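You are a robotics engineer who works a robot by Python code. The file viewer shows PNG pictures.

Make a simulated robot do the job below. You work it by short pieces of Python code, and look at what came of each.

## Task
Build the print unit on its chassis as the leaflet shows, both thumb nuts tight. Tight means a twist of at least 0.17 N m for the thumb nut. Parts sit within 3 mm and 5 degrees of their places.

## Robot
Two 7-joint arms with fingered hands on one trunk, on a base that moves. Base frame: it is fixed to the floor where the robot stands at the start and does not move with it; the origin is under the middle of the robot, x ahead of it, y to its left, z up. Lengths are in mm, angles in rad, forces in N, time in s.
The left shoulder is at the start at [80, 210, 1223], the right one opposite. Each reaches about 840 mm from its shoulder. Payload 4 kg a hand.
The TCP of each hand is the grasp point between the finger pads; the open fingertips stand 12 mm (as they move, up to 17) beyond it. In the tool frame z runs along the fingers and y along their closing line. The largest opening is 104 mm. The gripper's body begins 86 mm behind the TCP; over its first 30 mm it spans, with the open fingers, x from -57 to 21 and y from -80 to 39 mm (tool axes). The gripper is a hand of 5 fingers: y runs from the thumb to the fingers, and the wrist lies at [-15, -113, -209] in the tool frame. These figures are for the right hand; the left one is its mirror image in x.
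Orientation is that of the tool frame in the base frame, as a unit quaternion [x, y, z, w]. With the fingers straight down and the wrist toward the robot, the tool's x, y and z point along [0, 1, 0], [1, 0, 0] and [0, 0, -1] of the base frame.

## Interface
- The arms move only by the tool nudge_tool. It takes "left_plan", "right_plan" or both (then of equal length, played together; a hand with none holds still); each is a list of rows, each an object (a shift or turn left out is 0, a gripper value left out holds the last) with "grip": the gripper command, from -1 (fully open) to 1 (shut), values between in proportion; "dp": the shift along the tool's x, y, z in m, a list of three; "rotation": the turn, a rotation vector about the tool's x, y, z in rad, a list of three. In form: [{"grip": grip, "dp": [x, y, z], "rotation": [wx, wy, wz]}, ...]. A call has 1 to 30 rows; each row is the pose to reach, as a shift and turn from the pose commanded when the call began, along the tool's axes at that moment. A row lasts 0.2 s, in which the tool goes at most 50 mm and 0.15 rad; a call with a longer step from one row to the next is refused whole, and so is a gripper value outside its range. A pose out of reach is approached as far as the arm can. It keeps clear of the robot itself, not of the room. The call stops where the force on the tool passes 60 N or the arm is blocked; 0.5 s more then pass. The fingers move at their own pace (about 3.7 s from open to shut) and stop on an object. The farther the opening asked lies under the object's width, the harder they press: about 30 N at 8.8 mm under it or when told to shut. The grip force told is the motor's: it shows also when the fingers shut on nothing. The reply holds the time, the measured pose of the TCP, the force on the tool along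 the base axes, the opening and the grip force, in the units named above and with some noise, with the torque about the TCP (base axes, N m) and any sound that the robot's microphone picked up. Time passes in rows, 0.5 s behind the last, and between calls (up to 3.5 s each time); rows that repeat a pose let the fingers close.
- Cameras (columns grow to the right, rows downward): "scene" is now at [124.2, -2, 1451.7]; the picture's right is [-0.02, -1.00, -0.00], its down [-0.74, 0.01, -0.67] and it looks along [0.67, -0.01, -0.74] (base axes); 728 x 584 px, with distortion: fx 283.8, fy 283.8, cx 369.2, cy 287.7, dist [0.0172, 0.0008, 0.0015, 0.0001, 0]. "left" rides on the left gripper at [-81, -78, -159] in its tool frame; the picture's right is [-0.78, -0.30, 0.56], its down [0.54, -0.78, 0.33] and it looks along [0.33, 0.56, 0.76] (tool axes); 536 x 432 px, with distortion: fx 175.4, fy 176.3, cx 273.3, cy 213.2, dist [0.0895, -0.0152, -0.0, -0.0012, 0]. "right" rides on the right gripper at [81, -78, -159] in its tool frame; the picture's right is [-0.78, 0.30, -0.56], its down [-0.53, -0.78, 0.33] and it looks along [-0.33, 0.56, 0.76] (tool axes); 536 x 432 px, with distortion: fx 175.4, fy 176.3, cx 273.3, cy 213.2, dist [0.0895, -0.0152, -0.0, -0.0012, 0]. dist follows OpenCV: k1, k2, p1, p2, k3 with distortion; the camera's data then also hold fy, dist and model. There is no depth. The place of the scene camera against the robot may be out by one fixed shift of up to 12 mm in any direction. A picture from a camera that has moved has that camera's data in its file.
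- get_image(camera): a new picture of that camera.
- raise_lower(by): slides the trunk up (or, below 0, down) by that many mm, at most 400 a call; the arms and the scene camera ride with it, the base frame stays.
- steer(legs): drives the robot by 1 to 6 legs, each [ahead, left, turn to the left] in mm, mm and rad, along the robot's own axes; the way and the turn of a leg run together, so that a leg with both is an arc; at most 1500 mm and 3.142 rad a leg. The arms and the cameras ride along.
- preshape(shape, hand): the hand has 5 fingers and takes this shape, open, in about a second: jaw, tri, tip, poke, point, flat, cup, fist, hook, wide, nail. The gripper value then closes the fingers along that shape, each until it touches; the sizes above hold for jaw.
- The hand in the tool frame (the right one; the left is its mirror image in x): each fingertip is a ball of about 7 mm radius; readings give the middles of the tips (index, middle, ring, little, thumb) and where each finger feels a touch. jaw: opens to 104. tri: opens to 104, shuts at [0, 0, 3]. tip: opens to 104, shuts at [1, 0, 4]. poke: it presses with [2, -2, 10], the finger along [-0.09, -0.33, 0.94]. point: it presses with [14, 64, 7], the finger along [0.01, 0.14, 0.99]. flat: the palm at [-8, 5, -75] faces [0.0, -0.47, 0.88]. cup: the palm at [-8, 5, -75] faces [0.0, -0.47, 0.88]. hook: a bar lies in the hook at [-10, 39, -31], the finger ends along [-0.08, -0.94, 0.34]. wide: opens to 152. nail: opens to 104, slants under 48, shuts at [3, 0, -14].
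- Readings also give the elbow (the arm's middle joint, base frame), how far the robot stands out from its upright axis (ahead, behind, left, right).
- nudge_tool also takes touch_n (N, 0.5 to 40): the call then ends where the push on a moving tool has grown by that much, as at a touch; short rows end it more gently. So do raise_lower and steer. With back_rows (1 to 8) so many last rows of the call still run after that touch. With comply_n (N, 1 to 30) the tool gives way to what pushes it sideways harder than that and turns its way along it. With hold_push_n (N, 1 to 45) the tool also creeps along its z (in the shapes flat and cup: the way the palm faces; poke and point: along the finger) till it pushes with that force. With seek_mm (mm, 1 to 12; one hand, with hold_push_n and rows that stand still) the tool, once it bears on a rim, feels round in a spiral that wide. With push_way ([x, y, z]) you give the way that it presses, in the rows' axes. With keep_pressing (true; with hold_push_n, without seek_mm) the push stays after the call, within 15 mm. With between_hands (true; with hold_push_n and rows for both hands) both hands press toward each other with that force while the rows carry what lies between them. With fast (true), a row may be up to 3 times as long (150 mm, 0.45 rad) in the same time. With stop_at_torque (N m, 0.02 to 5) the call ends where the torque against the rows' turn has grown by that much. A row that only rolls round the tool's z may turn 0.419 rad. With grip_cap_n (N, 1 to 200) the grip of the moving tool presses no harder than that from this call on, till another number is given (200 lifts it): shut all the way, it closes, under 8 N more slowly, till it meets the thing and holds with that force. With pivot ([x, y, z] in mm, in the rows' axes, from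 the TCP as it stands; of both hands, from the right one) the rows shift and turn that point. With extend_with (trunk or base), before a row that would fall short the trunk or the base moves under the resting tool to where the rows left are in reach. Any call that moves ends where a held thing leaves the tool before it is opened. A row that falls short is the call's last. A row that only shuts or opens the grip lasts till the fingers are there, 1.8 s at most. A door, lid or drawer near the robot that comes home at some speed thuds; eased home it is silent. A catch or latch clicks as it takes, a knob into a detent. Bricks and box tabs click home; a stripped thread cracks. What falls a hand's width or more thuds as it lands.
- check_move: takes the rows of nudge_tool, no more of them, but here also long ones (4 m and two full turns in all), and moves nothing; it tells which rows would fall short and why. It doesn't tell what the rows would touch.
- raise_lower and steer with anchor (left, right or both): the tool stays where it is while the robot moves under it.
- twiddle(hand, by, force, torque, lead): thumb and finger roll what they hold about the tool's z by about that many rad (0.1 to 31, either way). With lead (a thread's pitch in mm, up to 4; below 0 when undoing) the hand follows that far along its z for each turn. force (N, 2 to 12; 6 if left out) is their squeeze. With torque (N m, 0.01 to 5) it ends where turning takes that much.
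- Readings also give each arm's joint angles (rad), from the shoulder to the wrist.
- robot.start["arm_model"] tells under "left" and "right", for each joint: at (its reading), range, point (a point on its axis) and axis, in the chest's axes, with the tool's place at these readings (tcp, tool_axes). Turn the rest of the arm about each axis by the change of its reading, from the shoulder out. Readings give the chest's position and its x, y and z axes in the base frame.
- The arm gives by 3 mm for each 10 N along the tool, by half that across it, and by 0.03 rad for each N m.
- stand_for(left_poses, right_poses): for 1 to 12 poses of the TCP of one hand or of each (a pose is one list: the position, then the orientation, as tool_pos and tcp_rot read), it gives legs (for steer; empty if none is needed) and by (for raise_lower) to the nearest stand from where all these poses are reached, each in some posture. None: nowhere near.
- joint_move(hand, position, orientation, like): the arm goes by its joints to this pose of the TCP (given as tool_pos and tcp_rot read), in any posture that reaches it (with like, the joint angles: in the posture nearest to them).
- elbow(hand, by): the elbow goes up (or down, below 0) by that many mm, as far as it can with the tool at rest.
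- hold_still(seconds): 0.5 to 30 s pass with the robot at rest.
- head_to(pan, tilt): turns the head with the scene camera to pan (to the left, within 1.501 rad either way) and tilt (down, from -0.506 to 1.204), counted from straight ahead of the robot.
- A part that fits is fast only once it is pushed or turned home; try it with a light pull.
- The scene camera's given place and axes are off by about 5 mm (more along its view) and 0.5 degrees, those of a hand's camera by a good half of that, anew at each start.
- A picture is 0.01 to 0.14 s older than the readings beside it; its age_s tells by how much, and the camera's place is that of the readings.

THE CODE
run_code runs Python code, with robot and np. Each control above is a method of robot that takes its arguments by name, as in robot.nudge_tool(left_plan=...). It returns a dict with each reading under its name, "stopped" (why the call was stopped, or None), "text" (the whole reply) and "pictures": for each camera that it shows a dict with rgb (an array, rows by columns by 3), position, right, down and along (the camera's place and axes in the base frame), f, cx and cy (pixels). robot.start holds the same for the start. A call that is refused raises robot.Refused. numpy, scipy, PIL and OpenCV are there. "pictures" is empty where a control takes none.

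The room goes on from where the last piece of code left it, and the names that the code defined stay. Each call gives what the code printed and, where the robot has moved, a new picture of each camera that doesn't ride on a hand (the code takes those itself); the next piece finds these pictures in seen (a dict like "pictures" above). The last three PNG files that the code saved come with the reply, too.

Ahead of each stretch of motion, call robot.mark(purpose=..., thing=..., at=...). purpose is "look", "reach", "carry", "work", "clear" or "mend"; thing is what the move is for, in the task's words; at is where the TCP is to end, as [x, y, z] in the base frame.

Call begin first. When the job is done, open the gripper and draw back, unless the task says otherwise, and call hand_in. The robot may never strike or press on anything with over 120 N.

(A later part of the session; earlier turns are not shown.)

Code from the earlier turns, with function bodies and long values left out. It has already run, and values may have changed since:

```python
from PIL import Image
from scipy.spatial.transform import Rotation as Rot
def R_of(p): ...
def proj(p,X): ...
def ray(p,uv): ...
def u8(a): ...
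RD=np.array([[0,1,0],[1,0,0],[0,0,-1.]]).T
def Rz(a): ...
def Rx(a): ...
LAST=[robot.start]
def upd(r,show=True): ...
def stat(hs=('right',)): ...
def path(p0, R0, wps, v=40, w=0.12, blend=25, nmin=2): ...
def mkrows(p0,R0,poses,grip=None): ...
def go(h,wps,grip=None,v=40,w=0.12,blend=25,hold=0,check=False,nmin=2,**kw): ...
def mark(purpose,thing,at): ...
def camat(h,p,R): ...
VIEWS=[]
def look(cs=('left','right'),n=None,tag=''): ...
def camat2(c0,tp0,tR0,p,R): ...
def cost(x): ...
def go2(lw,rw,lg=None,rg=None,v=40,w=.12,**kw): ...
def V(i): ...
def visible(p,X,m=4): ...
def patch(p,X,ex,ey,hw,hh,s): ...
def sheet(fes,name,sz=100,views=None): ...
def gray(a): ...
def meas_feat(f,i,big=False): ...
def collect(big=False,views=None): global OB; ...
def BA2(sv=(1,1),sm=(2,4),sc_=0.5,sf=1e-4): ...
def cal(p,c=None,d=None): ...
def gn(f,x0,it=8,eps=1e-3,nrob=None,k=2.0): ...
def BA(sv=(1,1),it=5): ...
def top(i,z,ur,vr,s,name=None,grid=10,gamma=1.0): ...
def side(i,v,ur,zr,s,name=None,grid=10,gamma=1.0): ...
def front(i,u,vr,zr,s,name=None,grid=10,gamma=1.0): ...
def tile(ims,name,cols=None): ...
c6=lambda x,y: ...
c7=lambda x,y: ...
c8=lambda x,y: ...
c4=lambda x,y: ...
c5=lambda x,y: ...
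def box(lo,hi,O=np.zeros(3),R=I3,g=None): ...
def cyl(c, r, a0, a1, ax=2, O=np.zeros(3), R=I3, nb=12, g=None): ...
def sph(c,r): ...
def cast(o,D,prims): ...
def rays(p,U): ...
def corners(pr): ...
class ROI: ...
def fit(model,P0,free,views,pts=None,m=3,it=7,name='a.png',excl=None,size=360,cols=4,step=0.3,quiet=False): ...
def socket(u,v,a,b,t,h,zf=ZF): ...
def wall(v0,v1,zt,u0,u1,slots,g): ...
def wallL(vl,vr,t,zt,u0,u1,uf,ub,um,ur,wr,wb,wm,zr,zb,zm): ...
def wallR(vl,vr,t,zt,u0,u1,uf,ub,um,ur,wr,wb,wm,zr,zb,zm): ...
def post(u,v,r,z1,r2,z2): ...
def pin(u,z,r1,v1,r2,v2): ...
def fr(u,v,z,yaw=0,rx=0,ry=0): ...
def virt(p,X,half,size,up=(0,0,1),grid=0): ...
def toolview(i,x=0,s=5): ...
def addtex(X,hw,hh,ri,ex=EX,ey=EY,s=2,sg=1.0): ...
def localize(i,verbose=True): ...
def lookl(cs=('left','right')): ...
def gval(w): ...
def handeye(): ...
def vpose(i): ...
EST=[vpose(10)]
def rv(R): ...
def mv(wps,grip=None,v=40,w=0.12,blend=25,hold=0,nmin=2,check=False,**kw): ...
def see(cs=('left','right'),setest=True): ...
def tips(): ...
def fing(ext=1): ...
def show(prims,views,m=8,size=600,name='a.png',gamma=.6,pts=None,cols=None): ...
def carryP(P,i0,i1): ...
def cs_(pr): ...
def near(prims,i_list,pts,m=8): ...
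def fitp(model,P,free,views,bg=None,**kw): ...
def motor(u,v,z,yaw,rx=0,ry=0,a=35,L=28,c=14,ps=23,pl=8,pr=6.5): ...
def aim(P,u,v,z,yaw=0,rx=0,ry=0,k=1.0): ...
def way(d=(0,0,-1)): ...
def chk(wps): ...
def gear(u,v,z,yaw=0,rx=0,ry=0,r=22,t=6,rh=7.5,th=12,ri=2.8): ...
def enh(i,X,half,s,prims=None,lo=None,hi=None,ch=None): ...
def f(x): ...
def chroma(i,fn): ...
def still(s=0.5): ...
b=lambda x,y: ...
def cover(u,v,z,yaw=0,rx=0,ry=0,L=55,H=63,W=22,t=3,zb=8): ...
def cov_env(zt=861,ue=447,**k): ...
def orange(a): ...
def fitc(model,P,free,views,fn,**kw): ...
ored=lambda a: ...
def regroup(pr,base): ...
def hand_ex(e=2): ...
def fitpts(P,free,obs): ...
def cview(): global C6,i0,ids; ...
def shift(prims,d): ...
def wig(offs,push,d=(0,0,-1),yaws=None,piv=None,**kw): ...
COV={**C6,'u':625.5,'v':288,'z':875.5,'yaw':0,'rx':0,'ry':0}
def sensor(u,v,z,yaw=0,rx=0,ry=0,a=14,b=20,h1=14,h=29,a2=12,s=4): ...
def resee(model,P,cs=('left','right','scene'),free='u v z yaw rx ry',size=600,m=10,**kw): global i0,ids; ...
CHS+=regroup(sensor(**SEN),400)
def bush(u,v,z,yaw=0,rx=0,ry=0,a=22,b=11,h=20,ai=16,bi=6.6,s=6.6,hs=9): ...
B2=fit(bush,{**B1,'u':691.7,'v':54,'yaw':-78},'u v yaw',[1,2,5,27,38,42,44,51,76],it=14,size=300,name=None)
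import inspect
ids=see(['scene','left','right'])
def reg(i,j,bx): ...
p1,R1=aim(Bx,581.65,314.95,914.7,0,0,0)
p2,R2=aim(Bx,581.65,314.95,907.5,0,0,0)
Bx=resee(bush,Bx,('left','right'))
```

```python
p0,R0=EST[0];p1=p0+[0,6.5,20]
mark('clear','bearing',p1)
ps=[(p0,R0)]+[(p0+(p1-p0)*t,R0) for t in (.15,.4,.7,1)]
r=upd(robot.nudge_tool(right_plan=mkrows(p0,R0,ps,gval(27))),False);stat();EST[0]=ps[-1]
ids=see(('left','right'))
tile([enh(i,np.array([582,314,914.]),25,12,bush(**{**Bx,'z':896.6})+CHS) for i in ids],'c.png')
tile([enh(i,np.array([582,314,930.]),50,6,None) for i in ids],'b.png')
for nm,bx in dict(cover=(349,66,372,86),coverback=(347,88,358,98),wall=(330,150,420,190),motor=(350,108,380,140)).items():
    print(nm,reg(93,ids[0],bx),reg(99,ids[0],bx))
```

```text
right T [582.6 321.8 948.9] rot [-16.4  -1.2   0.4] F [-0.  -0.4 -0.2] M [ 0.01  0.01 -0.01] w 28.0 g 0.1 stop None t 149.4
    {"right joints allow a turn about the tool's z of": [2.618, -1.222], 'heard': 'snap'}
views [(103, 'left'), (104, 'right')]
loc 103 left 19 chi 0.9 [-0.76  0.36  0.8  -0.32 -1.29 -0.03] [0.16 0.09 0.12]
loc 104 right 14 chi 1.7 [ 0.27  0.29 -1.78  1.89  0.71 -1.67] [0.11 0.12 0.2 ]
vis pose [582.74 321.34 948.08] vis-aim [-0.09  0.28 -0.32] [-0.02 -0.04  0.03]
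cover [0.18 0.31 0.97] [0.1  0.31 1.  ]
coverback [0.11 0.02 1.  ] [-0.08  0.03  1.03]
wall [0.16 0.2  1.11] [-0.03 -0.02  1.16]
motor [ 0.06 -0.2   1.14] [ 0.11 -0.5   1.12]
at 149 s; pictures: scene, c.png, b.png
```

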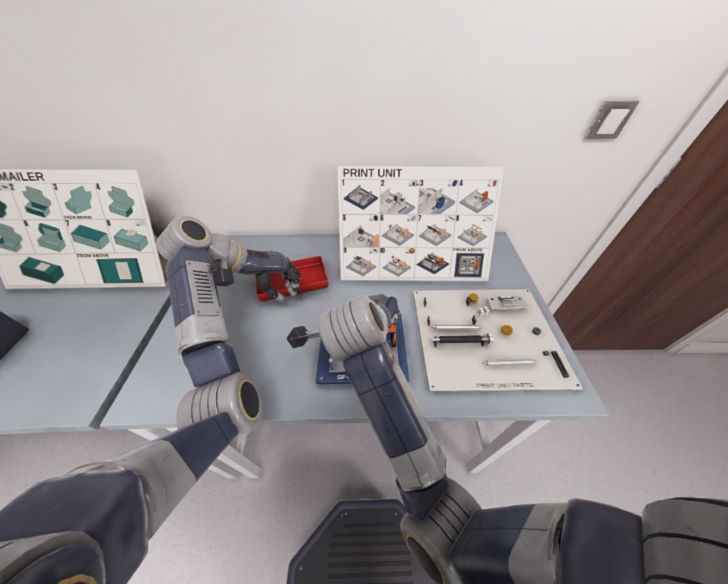

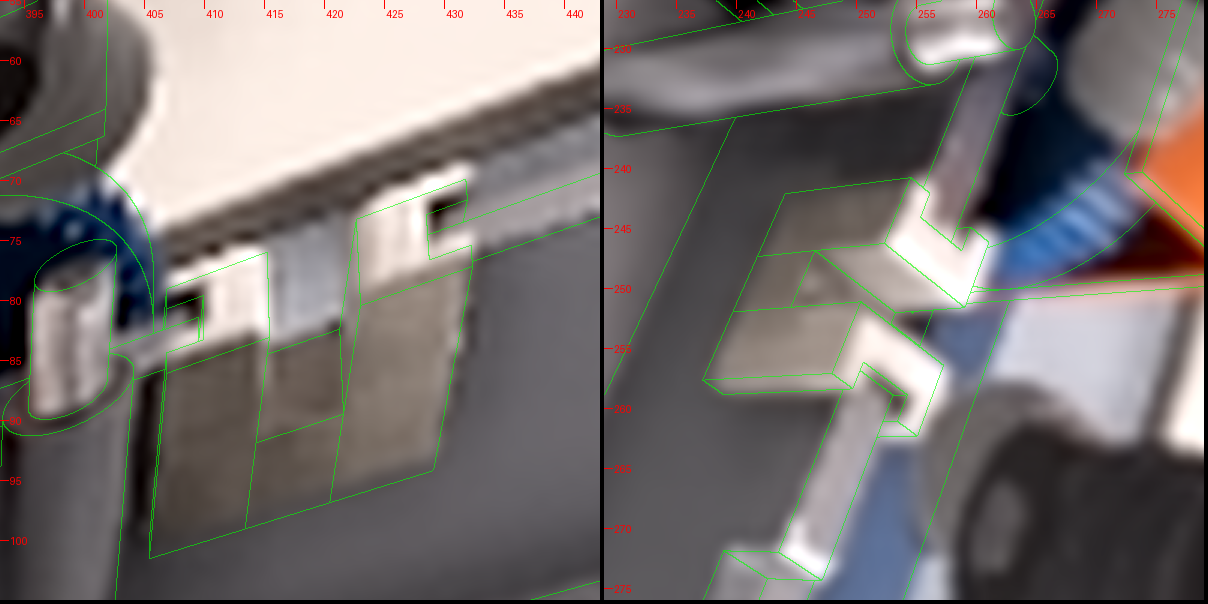

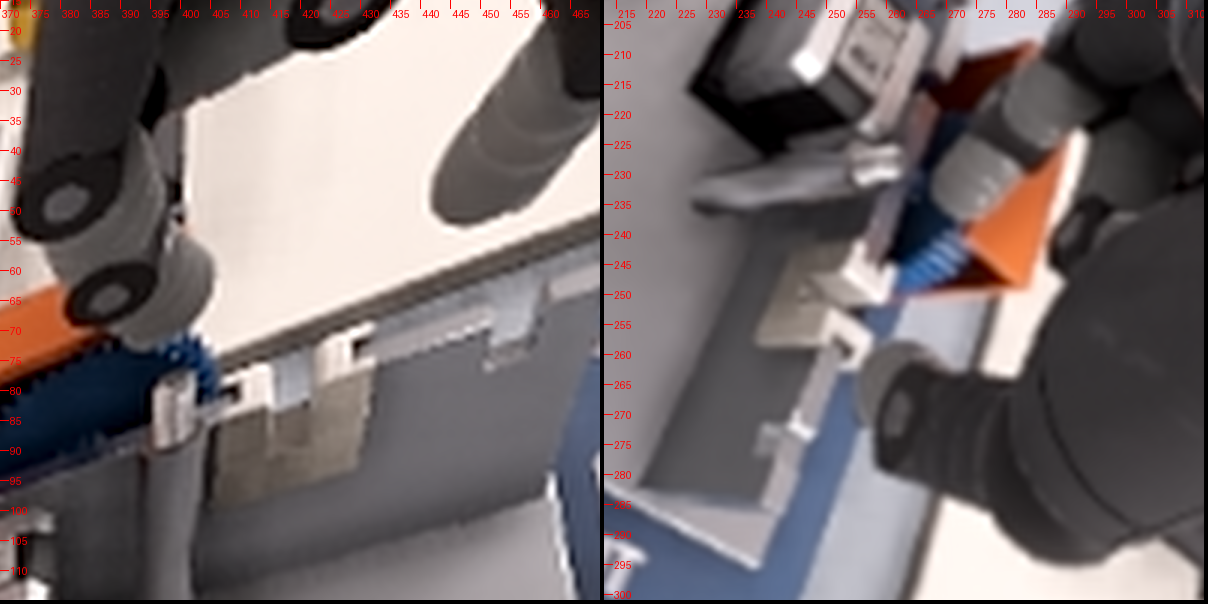

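```python
B1=dict(Bx,z=896.6);CHS=CHS+regroup(bush(**B1),600)
print(B2)
Rg=Rz(11.5)@Rx(-10)@RD
c=np.array([B2['u'],B2['v'],867.6+14]);pg=c-Rg@[0,0,3.6]
pre=pg+[0,0,32]
wps=[(EST[0][0]+[5,0,25],EST[0][1]),(np.array([660,130,965.]),Rz(8)@Rx(-11)@RD),(pre,Rg)]
if chk(wps+[(pg,Rg)]):
    mark('reach','bearing',pg)
    r=mv(wps,gval(26),v=40)
    ids=see(('right','scene'))
    tile([Image.fromarray(u8(np.asarray(V(i)['rgb']))) for i in ids],'b.png')
    show(bush(**B2),ids,m=14)
```

```text
{'u': 692.7529065923745, 'v': 54.12412607541109, 'z': 867.6, 'yaw': -78.5452016247784, 'rx': 0, 'ry': 0, 'a': 21.984318419045103, 'b': 13.044492397173206, 'h': 19.797702841998806, 'ai': 16.291218420052072, 'bi': 6.797659606916533, 's': 6.548885278649131, 'hs': 9.240251624140717}
every row is in reach
right T [694.3  56.6 918.3] rot [-10.2  -0.9  11.6] F [-0.6  0.1 -0.2] M [-0.02 -0.01  0.01] w 22.9 g 0.0 stop None t 152.7
    read-aim [1.7 1.9 1.2] [-0.25  0.12  0.07]
views [(105, 'right'), (106, 'scene')]
loc 105 right 4 chi 0.4 [-0.05 -0.84  0.36  0.22 -0.05 -0.42] [0.16 0.23 0.24]
loc 106 scene 21 chi 1.2 [ 0.08  0.12  0.06 -0.07  0.06  0.05] [0.27 0.34 0.41]
vis pose [693.85  55.56 918.29] vis-aim [1.22 0.82 1.14] [-0.31  0.22 -0.01]
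at 153 s; pictures: scene, b.png, a.png
```

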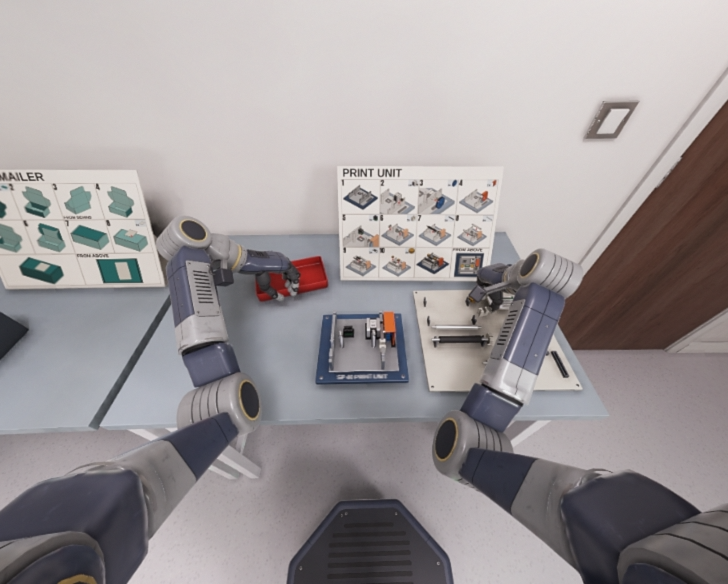

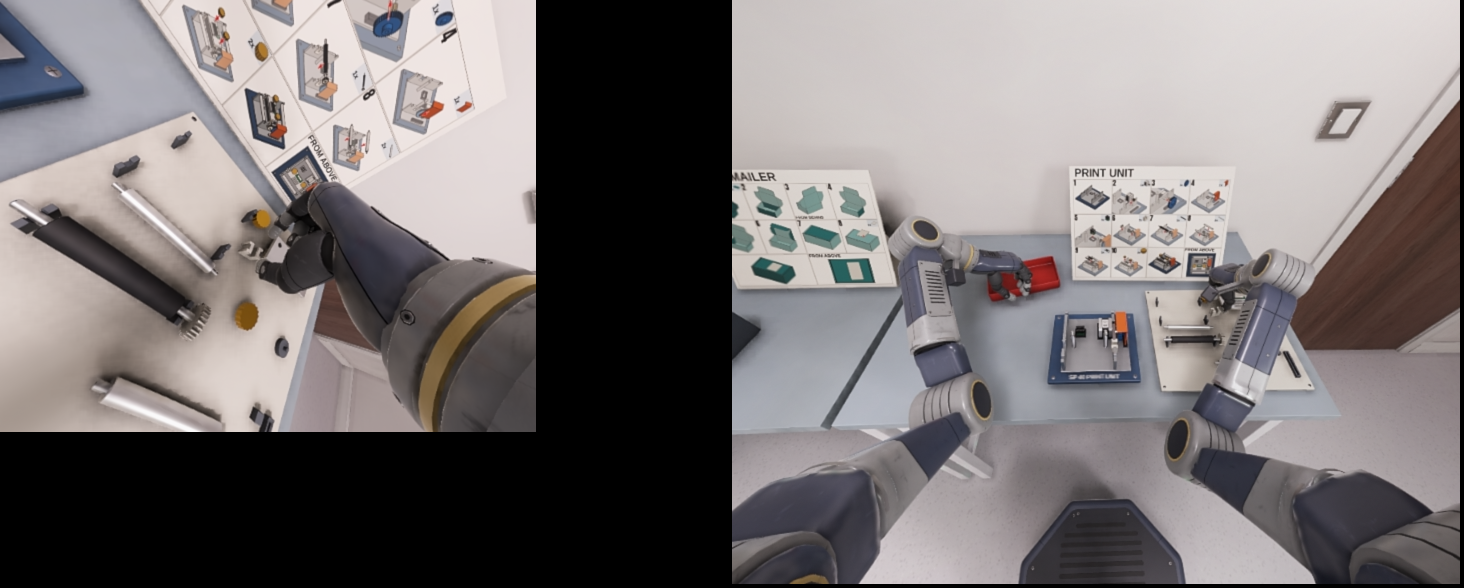

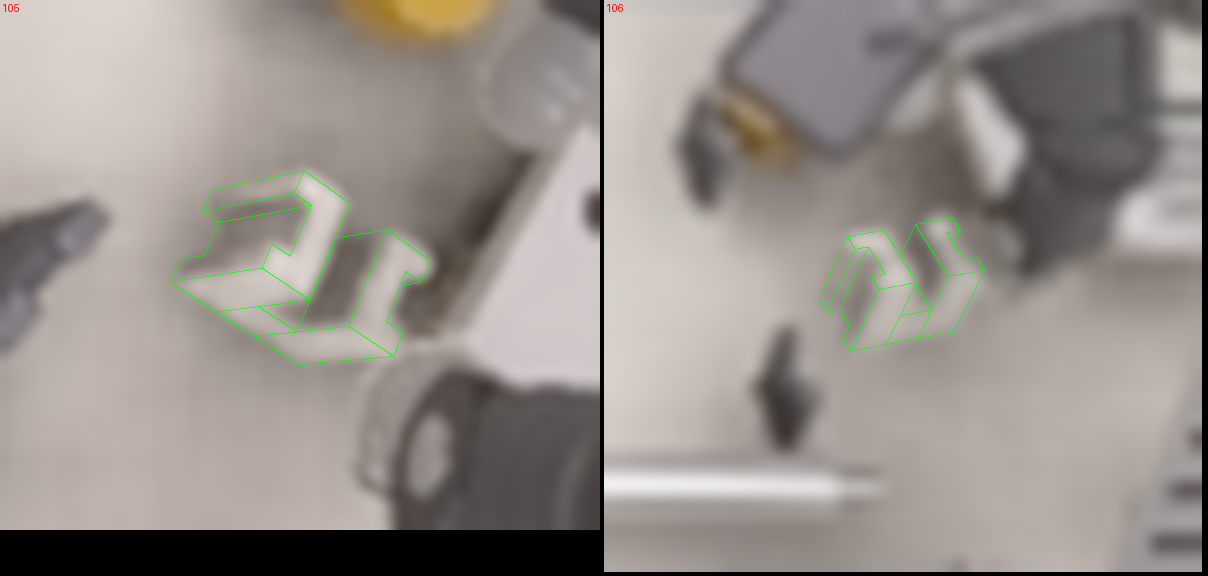

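```python
r=mv([(pg,Rg)],v=12,touch_n=4)
if not r['stopped']:
    r=mv(None,1,hold=1,grip_cap_n=12);print(r['right_touch'],r['right_fingertips'])
    ids=see(('right','scene'));i0=ids[0]
    Bx=fitp(bush,B2,'u v yaw',ids,bg=[],excl=hand_ex(1.5),m=3,name=None)
    show(bush(**Bx),ids,m=14)
```

```text
right T [691.9  55.6 884.9] rot [-9.8 -1.2 11.5] F [ 0.5 -0.   0.9] M [-0.01 -0.01 -0.02] w 22.9 g 0.1 stop None t 154.4
    read-aim [-0.7  0.9 -0.2] [ 0.22 -0.2   0.02]
right T [692.1  55.6 885.2] rot [-9.8 -1.3 11.5] F [ 0.6  0.5 -0.3] M [ 0.01  0.01 -0.02] w 6.3 g 12.2 stop None t 156.1
    {'left_mean force': [-0.1, -0.01, 0.03], 'right_mean force': [0.0, 0.0, -0.19], 'right_touch': [[1.0, 7.4, 4.3], None, None, None, [1.1, -6.5, 2.3]]}
    read-aim [-0.6  0.8  0.1] [ 0.16 -0.3   0.03]
[[1.0, 7.4, 4.3], None, None, None, [1.1, -6.5, 2.3]] [[1.7, 10.2, 3.7], [-7.9, -3.3, -55.4], [-24.5, -7.3, -62.6], [-36.5, -6.6, -68.1], [-0.3, -9.4, 3.4]]
views [(107, 'right'), (108, 'scene')]
loc 107 right 4 chi 0.6 [ 0.65 -0.1  -0.33  0.83  0.41 -0.38] [0.15 0.22 0.23]
loc 108 scene 21 chi 1.1 [ 0.    0.06  0.02 -0.13 -0.    0.12] [0.27 0.34 0.41]
vis pose [692.55  55.26 884.87] vis-aim [-0.07  0.52 -0.27] [ 0.2  -0.12  0.05]
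rms 11.0 u=696.52(0.77) v=51.31(0.47) yaw=-72.49(2.31)
at 156 s; pictures: scene, a.png
```

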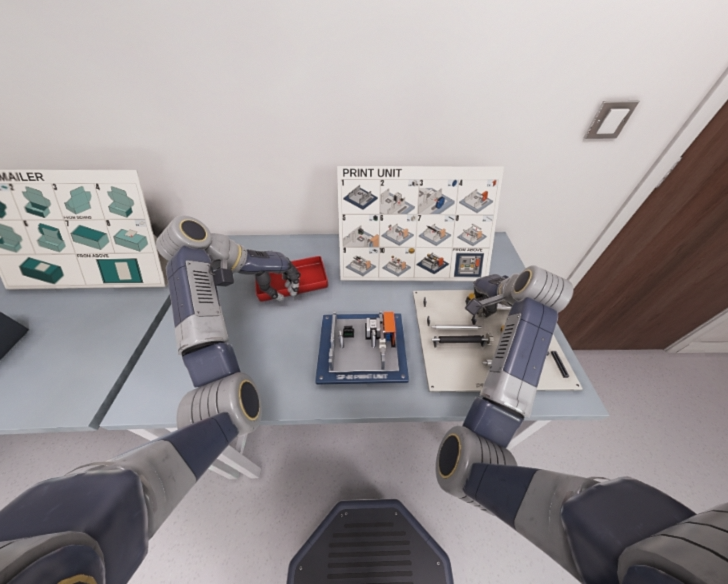

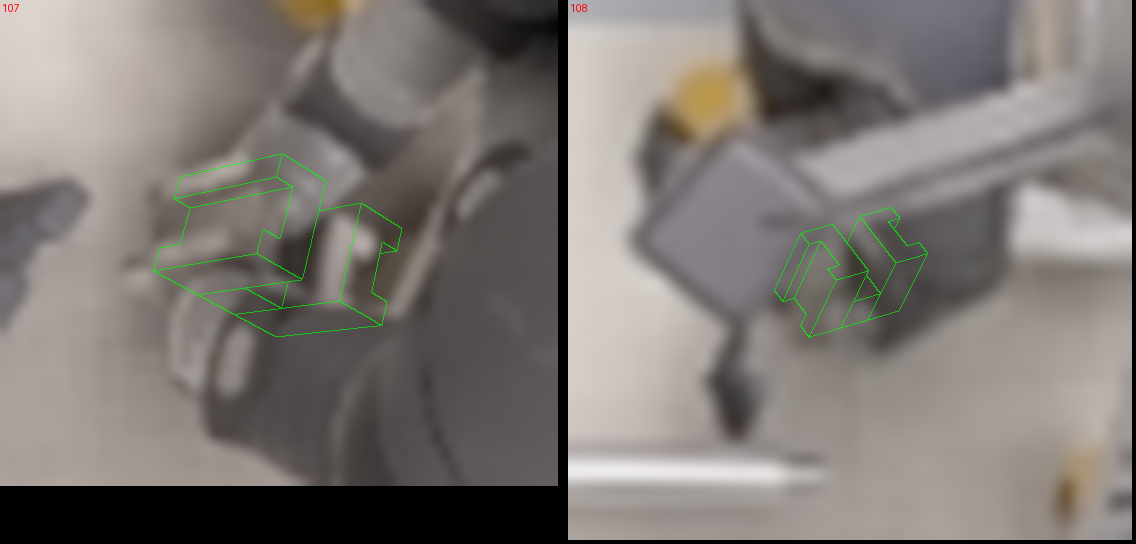

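```python
Bx=dict(B2,yaw=B2['yaw']+3,u=692.8,v=55.0)
pa,Ra=aim(Bx,581.5,424.2,921,0,0,0)
p0,R0=EST[0]
Rm=Rot.from_rotvec(.6*Rot.from_matrix(Ra@R0.T).as_rotvec()).as_matrix()@R0
wps=[(p0+[0,0,50],R0),(np.array([615,260,978.]),Rm),(pa+[0,0,38],Ra),(pa,Ra)]
print(pa,rv(Ra@RD.T))
if chk(wps+[(pa-[0,0,25],Ra)]):
    mark('carry','bearing',pa-[0,0,24.4])
    r=mv(wps,v=35)
    Bx=resee(bush,Bx,('left','right','scene'),free='')
    tile([enh(i,np.array([581.5,424,925.]),25,10,None) for i in ids],'c.png')
```

```text
[581.191 424.025 938.275] [-7.736 -7.594 86.853]
every row is in reach
right T [579.2 422.9 939. ] rot [-7.8 -7.7 86.9] F [-0.4 -0.9  0. ] M [ 0.01 -0.01  0.  ] w 6.2 g 11.9 stop None t 160.5
    {'right_touch': [[1.0, 7.6, 4.2], None, None, None, [0.8, -5.5, 2.9]]}
    read-aim [-2.  -1.2  0.7] [-0.01 -0.09  0.09]
views [(109, 'left'), (110, 'right'), (111, 'scene')]
loc 109 left 15 chi 0.7 [-0.79  0.18  1.22 -0.01 -0.39  0.32] [0.19 0.13 0.2 ]
loc 110 right 4 chi 3.8 [-0.6   2.4   0.7   0.63  0.08 -0.31] [0.18 0.18 0.19]
loc 111 scene 17 chi 1.3 [ 0.31 -0.12  0.02  0.08  0.19  0.29] [0.27 0.33 0.41]
vis pose [578.69 425.26 939.01] vis-aim [-2.5   1.24  0.73] [-0.01 -0.01  0.04]
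pred u=579.00 v=425.43 z=921.73 yaw=0.04 rx=-0.01 ry=-0.01
at 161 s; pictures: scene, a.png, c.png
```

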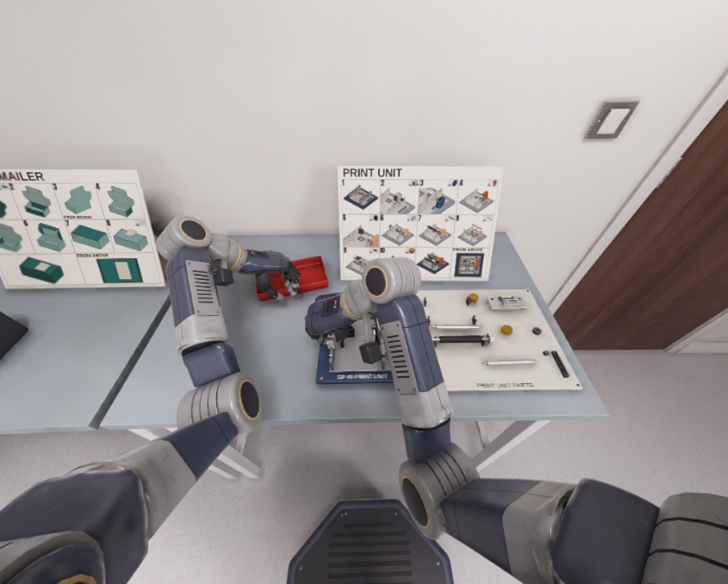

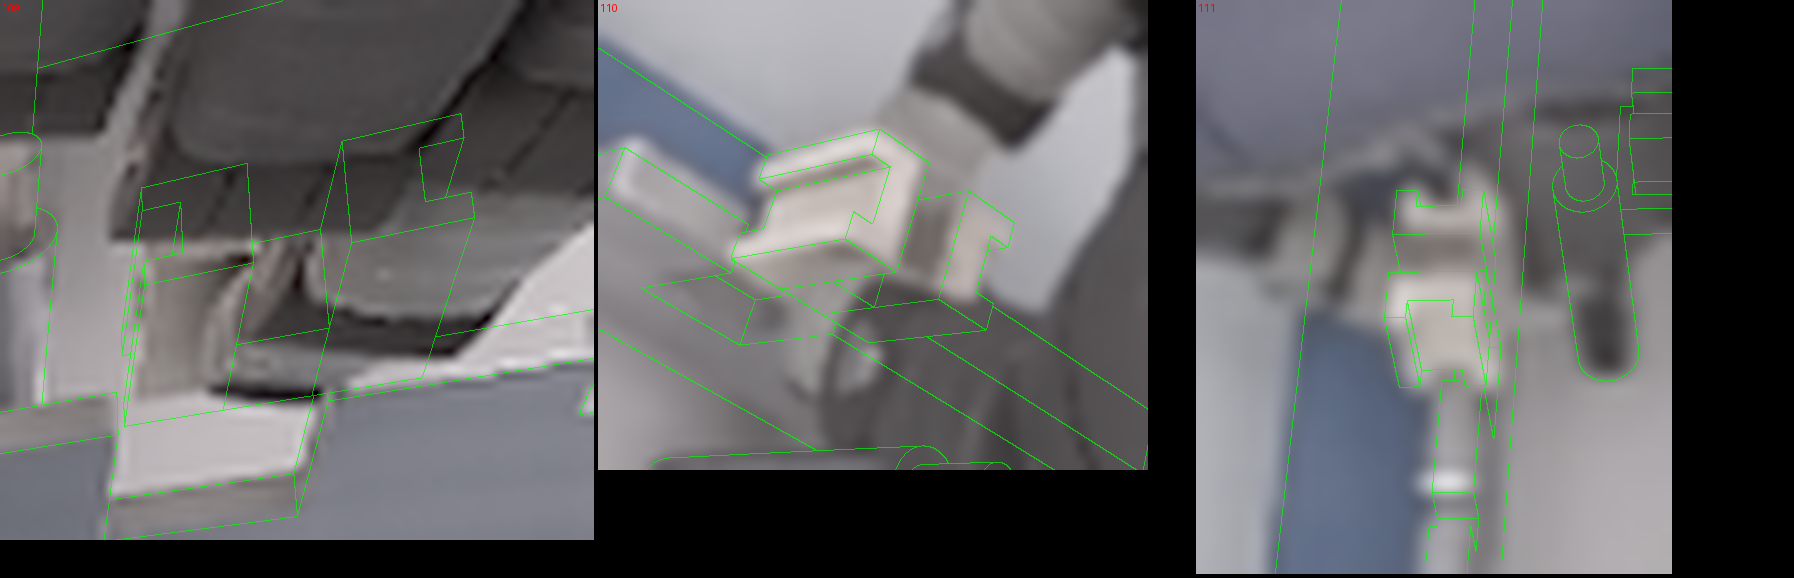

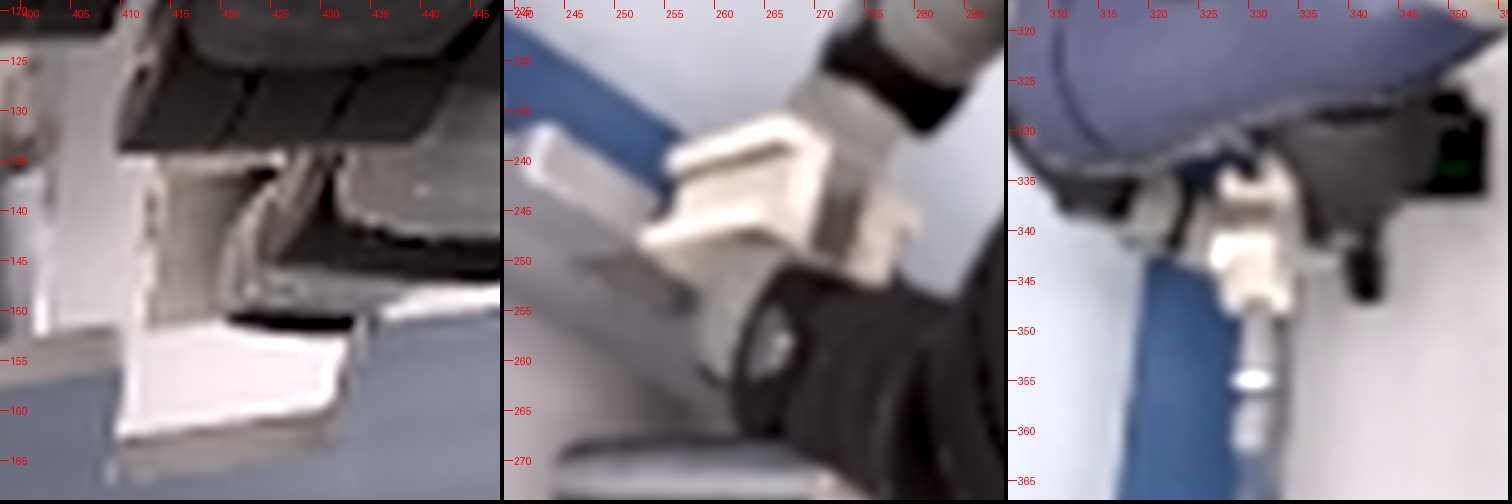

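```python
X=np.array([581.5,400,905.])
tile([enh(110,X,85,6,CHS)],'b.png')
Bf=fitp(bush,Bx,'u v z yaw rx ry',[110,111],excl=hand_ex(0.5),m=3,name=None,it=12)
tile([enh(i,np.array([581.5,424,927.]),20,15,bush(**Bf)+CHS) for i in ids],'c.png')
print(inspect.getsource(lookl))
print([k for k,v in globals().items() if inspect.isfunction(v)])
```

```text
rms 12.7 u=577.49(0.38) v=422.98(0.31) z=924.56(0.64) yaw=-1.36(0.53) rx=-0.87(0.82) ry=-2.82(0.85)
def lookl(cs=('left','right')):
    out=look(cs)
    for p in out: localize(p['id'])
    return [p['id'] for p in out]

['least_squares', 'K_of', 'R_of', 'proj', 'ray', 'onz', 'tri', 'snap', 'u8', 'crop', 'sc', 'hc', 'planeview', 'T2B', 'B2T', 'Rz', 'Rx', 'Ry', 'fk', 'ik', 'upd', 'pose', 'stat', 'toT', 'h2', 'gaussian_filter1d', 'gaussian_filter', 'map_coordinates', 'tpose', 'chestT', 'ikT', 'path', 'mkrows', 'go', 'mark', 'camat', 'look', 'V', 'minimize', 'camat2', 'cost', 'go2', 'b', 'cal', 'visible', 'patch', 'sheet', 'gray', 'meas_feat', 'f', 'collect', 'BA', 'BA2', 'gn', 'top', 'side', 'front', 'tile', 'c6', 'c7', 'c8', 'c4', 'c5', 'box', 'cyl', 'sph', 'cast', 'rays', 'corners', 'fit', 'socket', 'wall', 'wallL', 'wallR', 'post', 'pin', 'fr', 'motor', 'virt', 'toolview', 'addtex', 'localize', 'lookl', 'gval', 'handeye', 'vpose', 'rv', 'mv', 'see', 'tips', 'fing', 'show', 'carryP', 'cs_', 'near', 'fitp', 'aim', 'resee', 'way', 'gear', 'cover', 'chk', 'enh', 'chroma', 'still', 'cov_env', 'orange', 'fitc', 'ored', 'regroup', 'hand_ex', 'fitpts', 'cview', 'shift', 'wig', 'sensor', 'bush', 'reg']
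at 161 s; pictures: b.png, c.png
```

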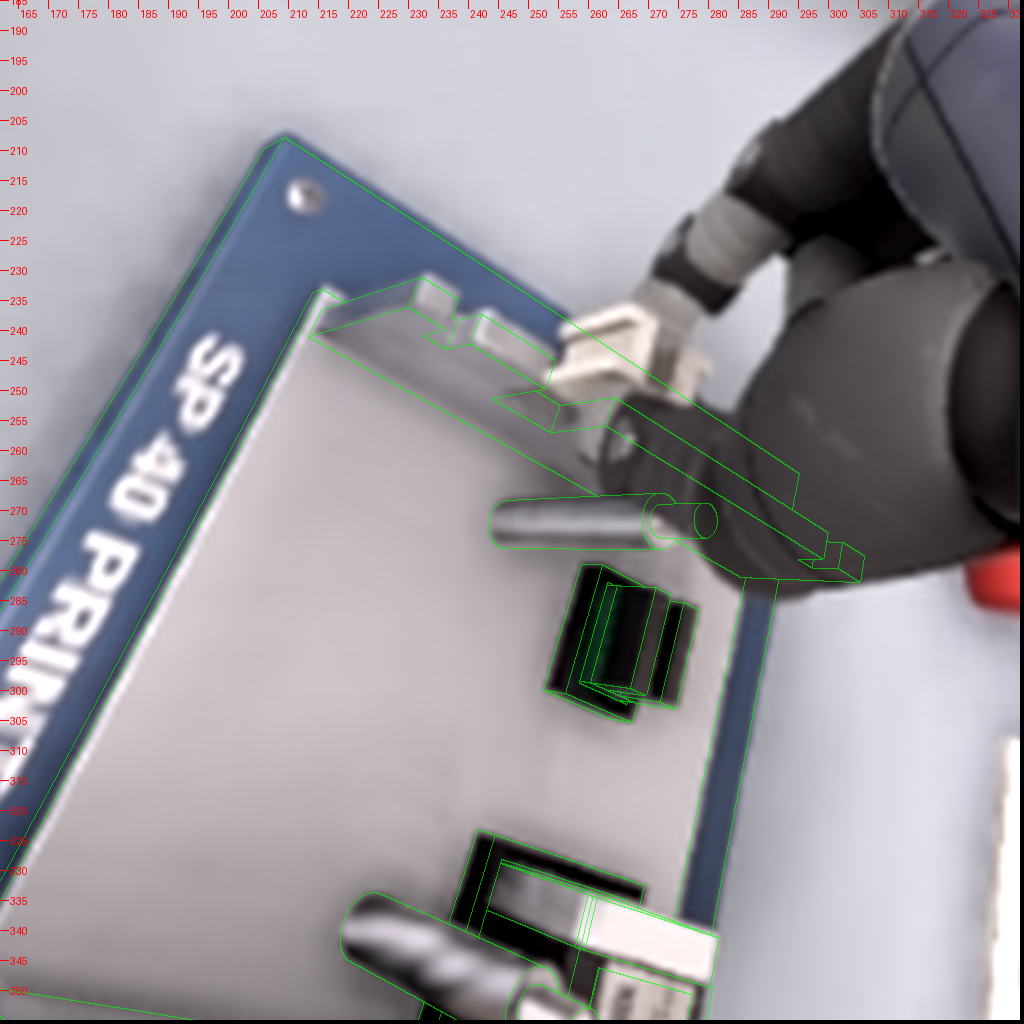

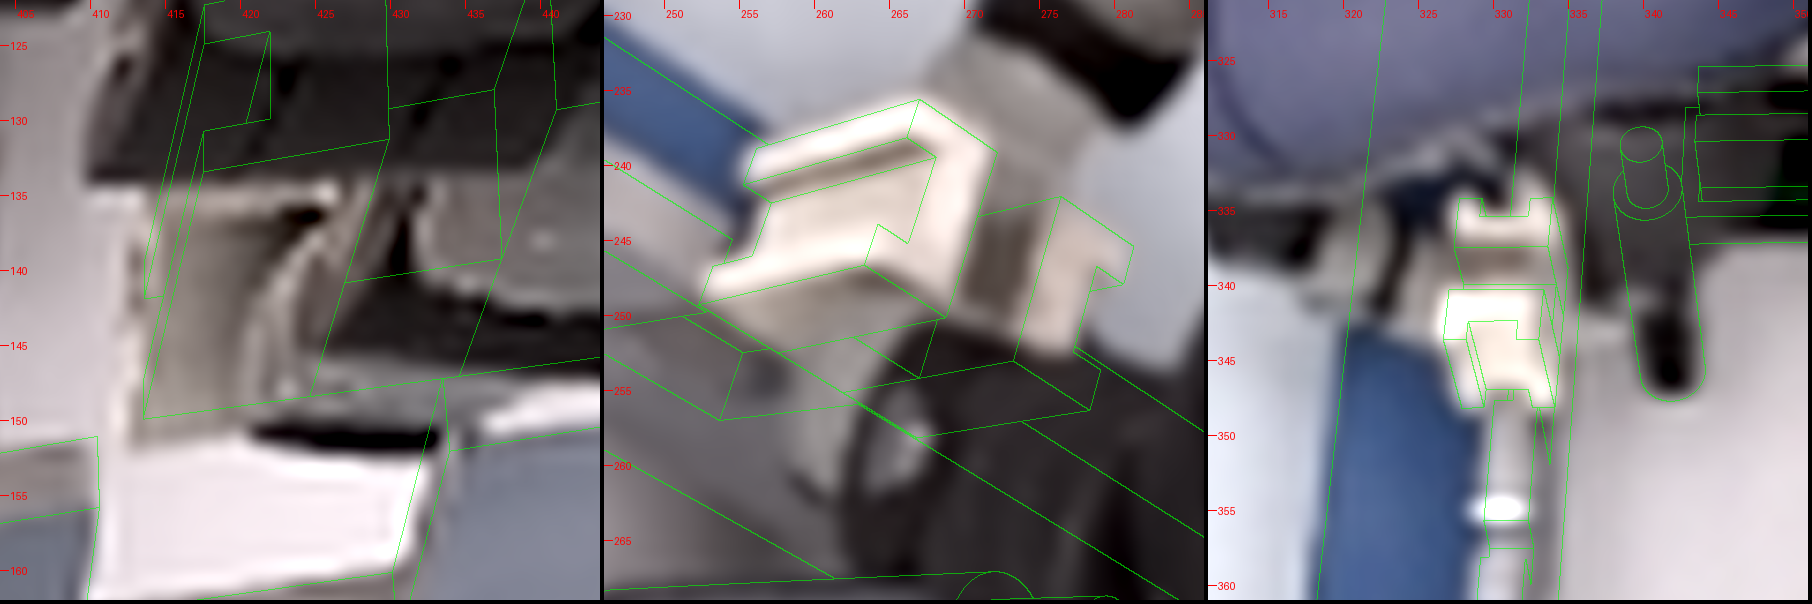

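```python
obs=[(109,(11,6.5,0),(412.7,151.9)),(109,(11,6.5,19.8),(415.3,136.0)),(110,(-11,6.5,0),(255.6,238.8)),(110,(-11,-6.5,0),(252.3,249.2)),(110,(-11,6.5,19.8),(267,235.6)),(110,(-11,-6.5,19.8),(263.5,246.6)),(110,(-3.27,6.5,19.8),(272,239)),(110,(11,6.5,19.8),(281.2,245.5)),(111,(-11,6.5,0),(327.7,348.4)),(111,(-11,-6.5,0),(334.3,348.4))]
Bf=fitpts(Bx,'u v z yaw rx ry',obs)
def maskpx(i,x0,y0,x1,y1,d=40):
    p=V(i);Rc=R_of(p);c=[Rc@ray(p,np.array(q,float)) for q in((x0,y0),(x1,y1))];c=[a/a[2]*d for a in c]
    return box([c[0][0],c[0][1],d-.001],[c[1][0],c[1][1],d],p['position'],Rc.T)
ex=lambda i: ([maskpx(109,420,100,460,153),maskpx(109,395,100,460,134.8)] if i==109 else hand_ex(.5))
Bg=fitp(bush,Bf,'u v z yaw rx ry',[109,110,111],excl=ex,m=3,name=None,it=12)
tile([enh(i,np.array([581.5,424,927.]),20,15,bush(**Bg)+CHS) for i in ids],'c.png')
```

```text
{'u': 577.94, 'v': 423.42, 'z': 923.05, 'yaw': -1.18, 'rx': -1.67, 'ry': -0.97} [0.19 0.22 0.18 0.67 0.73 0.57] [-0.1 -0.1  0.3  0.1  0.2  0.1 -0.2 -0.   0.1  0.1  0.1 -0.   0.1  0.2 -0.4 -0.1  0.1 -0.1 -0.4 -0.2]
rms 12.1 u=578.15(0.13) v=423.67(0.13) z=923.12(0.19) yaw=-0.86(0.35) rx=-1.35(0.52) ry=-1.54(0.33)
at 161 s; pictures: c.png
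```

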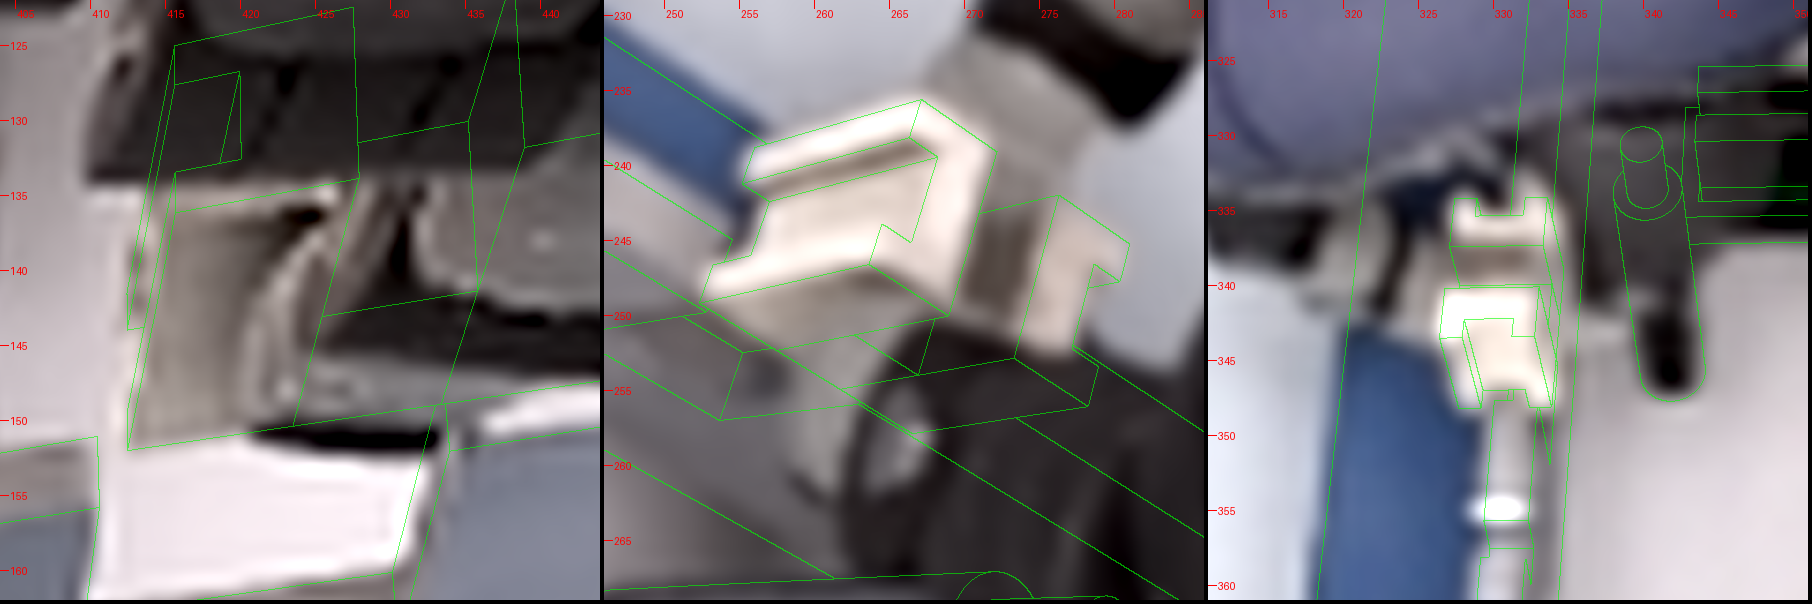

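```python
Bx=dict(Bg,u=578.1,v=423.6,yaw=-1,rx=-1.4,ry=-1.3)
w1=aim(Bx,581.5,424.05,918);w2=aim(Bx,581.5,424.05,895.5)
r=mv([w1,w2],v=2.5,blend=1,touch_n=4)
Bx=resee(bush,Bx,('left','right','scene'),free='')
```

```text
right T [583.  423.3 914.1] rot [-5.8 -7.9 87.8] F [-0.4 -0.2  0.6] M [0.01 0.01 0.03] w 6.2 g 12.2 stop stopped in row 13 (right hand): the force on the tool changed by as much as was asked; the commanded pose now lies on the row's line, as far along as the tool got t 163.7
    {'right_touch': [[1.0, 7.1, 4.3], None, None, None, [0.7, -6.4, 2.9]], 'stopped in row 13 (right hand)': "the force on the tool changed by as much as was asked; the commanded pose now lies on the row's line, as far along as the tool got"}
    read-aim [ 0.6 -2.   2.7] [-0.03 -0.26  0.  ]
views [(112, 'left'), (113, 'right'), (114, 'scene')]
loc 112 left 16 chi 0.9 [-0.63  0.19  0.85 -0.05 -0.23  0.25] [0.18 0.12 0.2 ]
loc 113 right 4 chi 3.9 [-0.84  1.31 -0.12  0.26  0.16  0.17] [0.15 0.16 0.16]
loc 114 scene 16 chi 0.8 [ 0.4  -0.12 -0.09  0.04  0.1   0.3 ] [0.28 0.32 0.41]
vis pose [582.43 425.4  914.44] vis-aim [-0.58  2.11  0.34] [-0.04  0.05  0.03]
pred u=581.56 v=424.09 z=898.53 yaw=0.03 rx=-0.07 ry=-0.21
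at 164 s; pictures: scene, a.png
```

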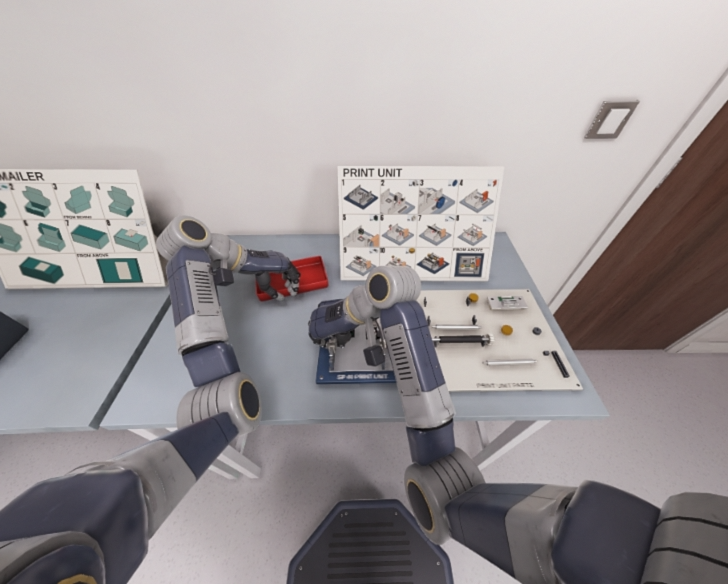

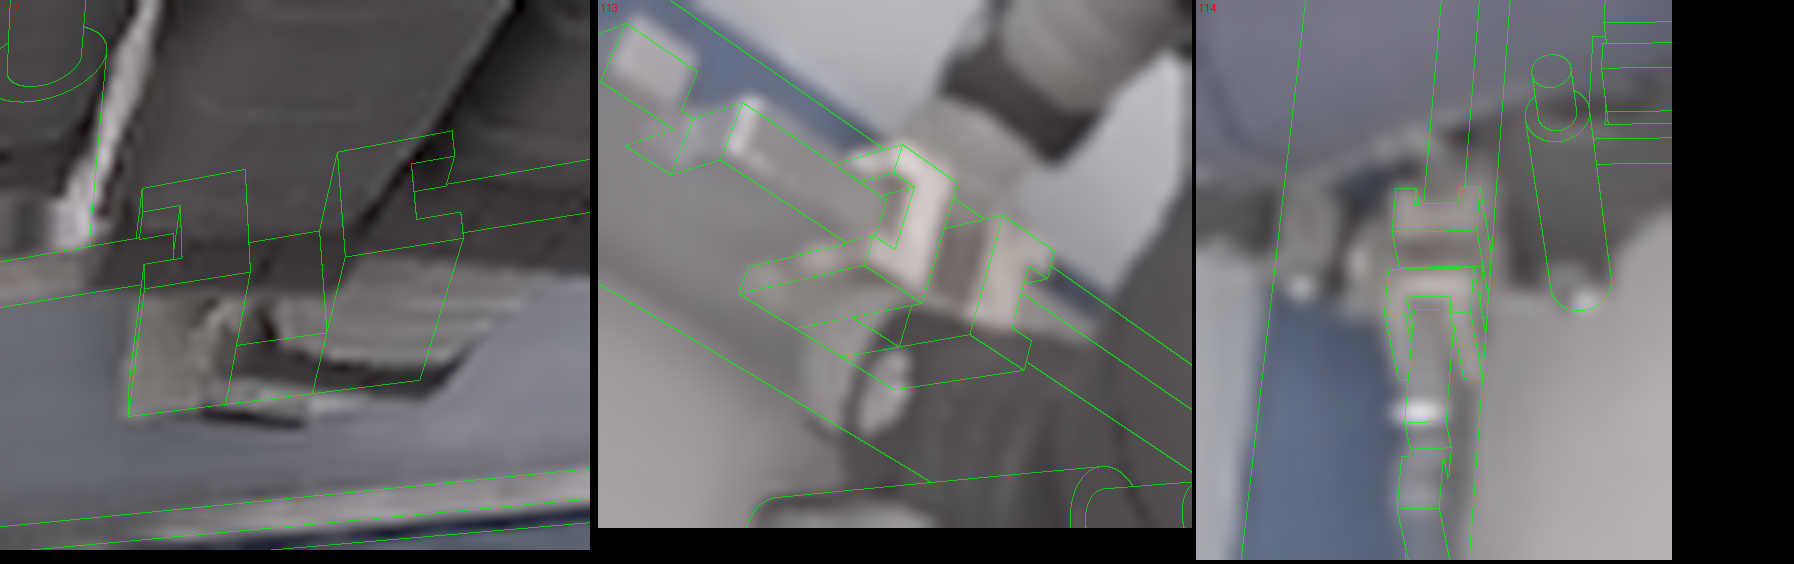

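```python
X=np.array([607,128,888.])
TV=[0,1,2,5,6,7,8,27,28,38,42,44,51,76,90,92,105,107,106,111]
for i in TV: print(i,VIEWS[i]['cam'],V(i)['position'].round(0),proj(V(i),X).round(0))
tile([enh(i,X,115,3,None,lo=0,hi=255) for i in (105,107,92,90)],'a.png',2)
```

```text
0 scene [ 122.   17. 1453.] [355. 292.]
1 left [ 453.  175. 1284.] [390. 203.]
2 right [ 507.  -73. 1250.] [ 73. 160.]
5 right [ 627.  195. 1249.] [174. 323.]
6 left [ 576.  445. 1149.] [397.  94.]
7 left [ 606.  583. 1095.] [395.  32.]
8 right [ 621.  213. 1172.] [190. 343.]
27 right [ 558.  135. 1010.] [14. 87.]
28 right [557. 117. 965.] [ 15. -23.]
38 right [ 485.   16. 1122.] [123. 131.]
42 right [ 483.   16. 1112.] [118. 123.]
44 right [ 410.  -65. 1085.] [153. 132.]
51 right [ 461.   28. 1103.] [156. 145.]
76 right [ 575.  271. 1081.] [246. 188.]
90 right [ 457.   75. 1042.] [236. 153.]
92 right [ 457.   75. 1024.] [245. 147.]
105 right [ 595.  147. 1062.] [132. 277.]
107 right [ 593.  145. 1029.] [143. 274.]
106 scene [ 259.  346. 1452.] [462. 339.]
111 scene [ 259.  347. 1452.] [462. 339.]
at 164 s; pictures: a.png
```

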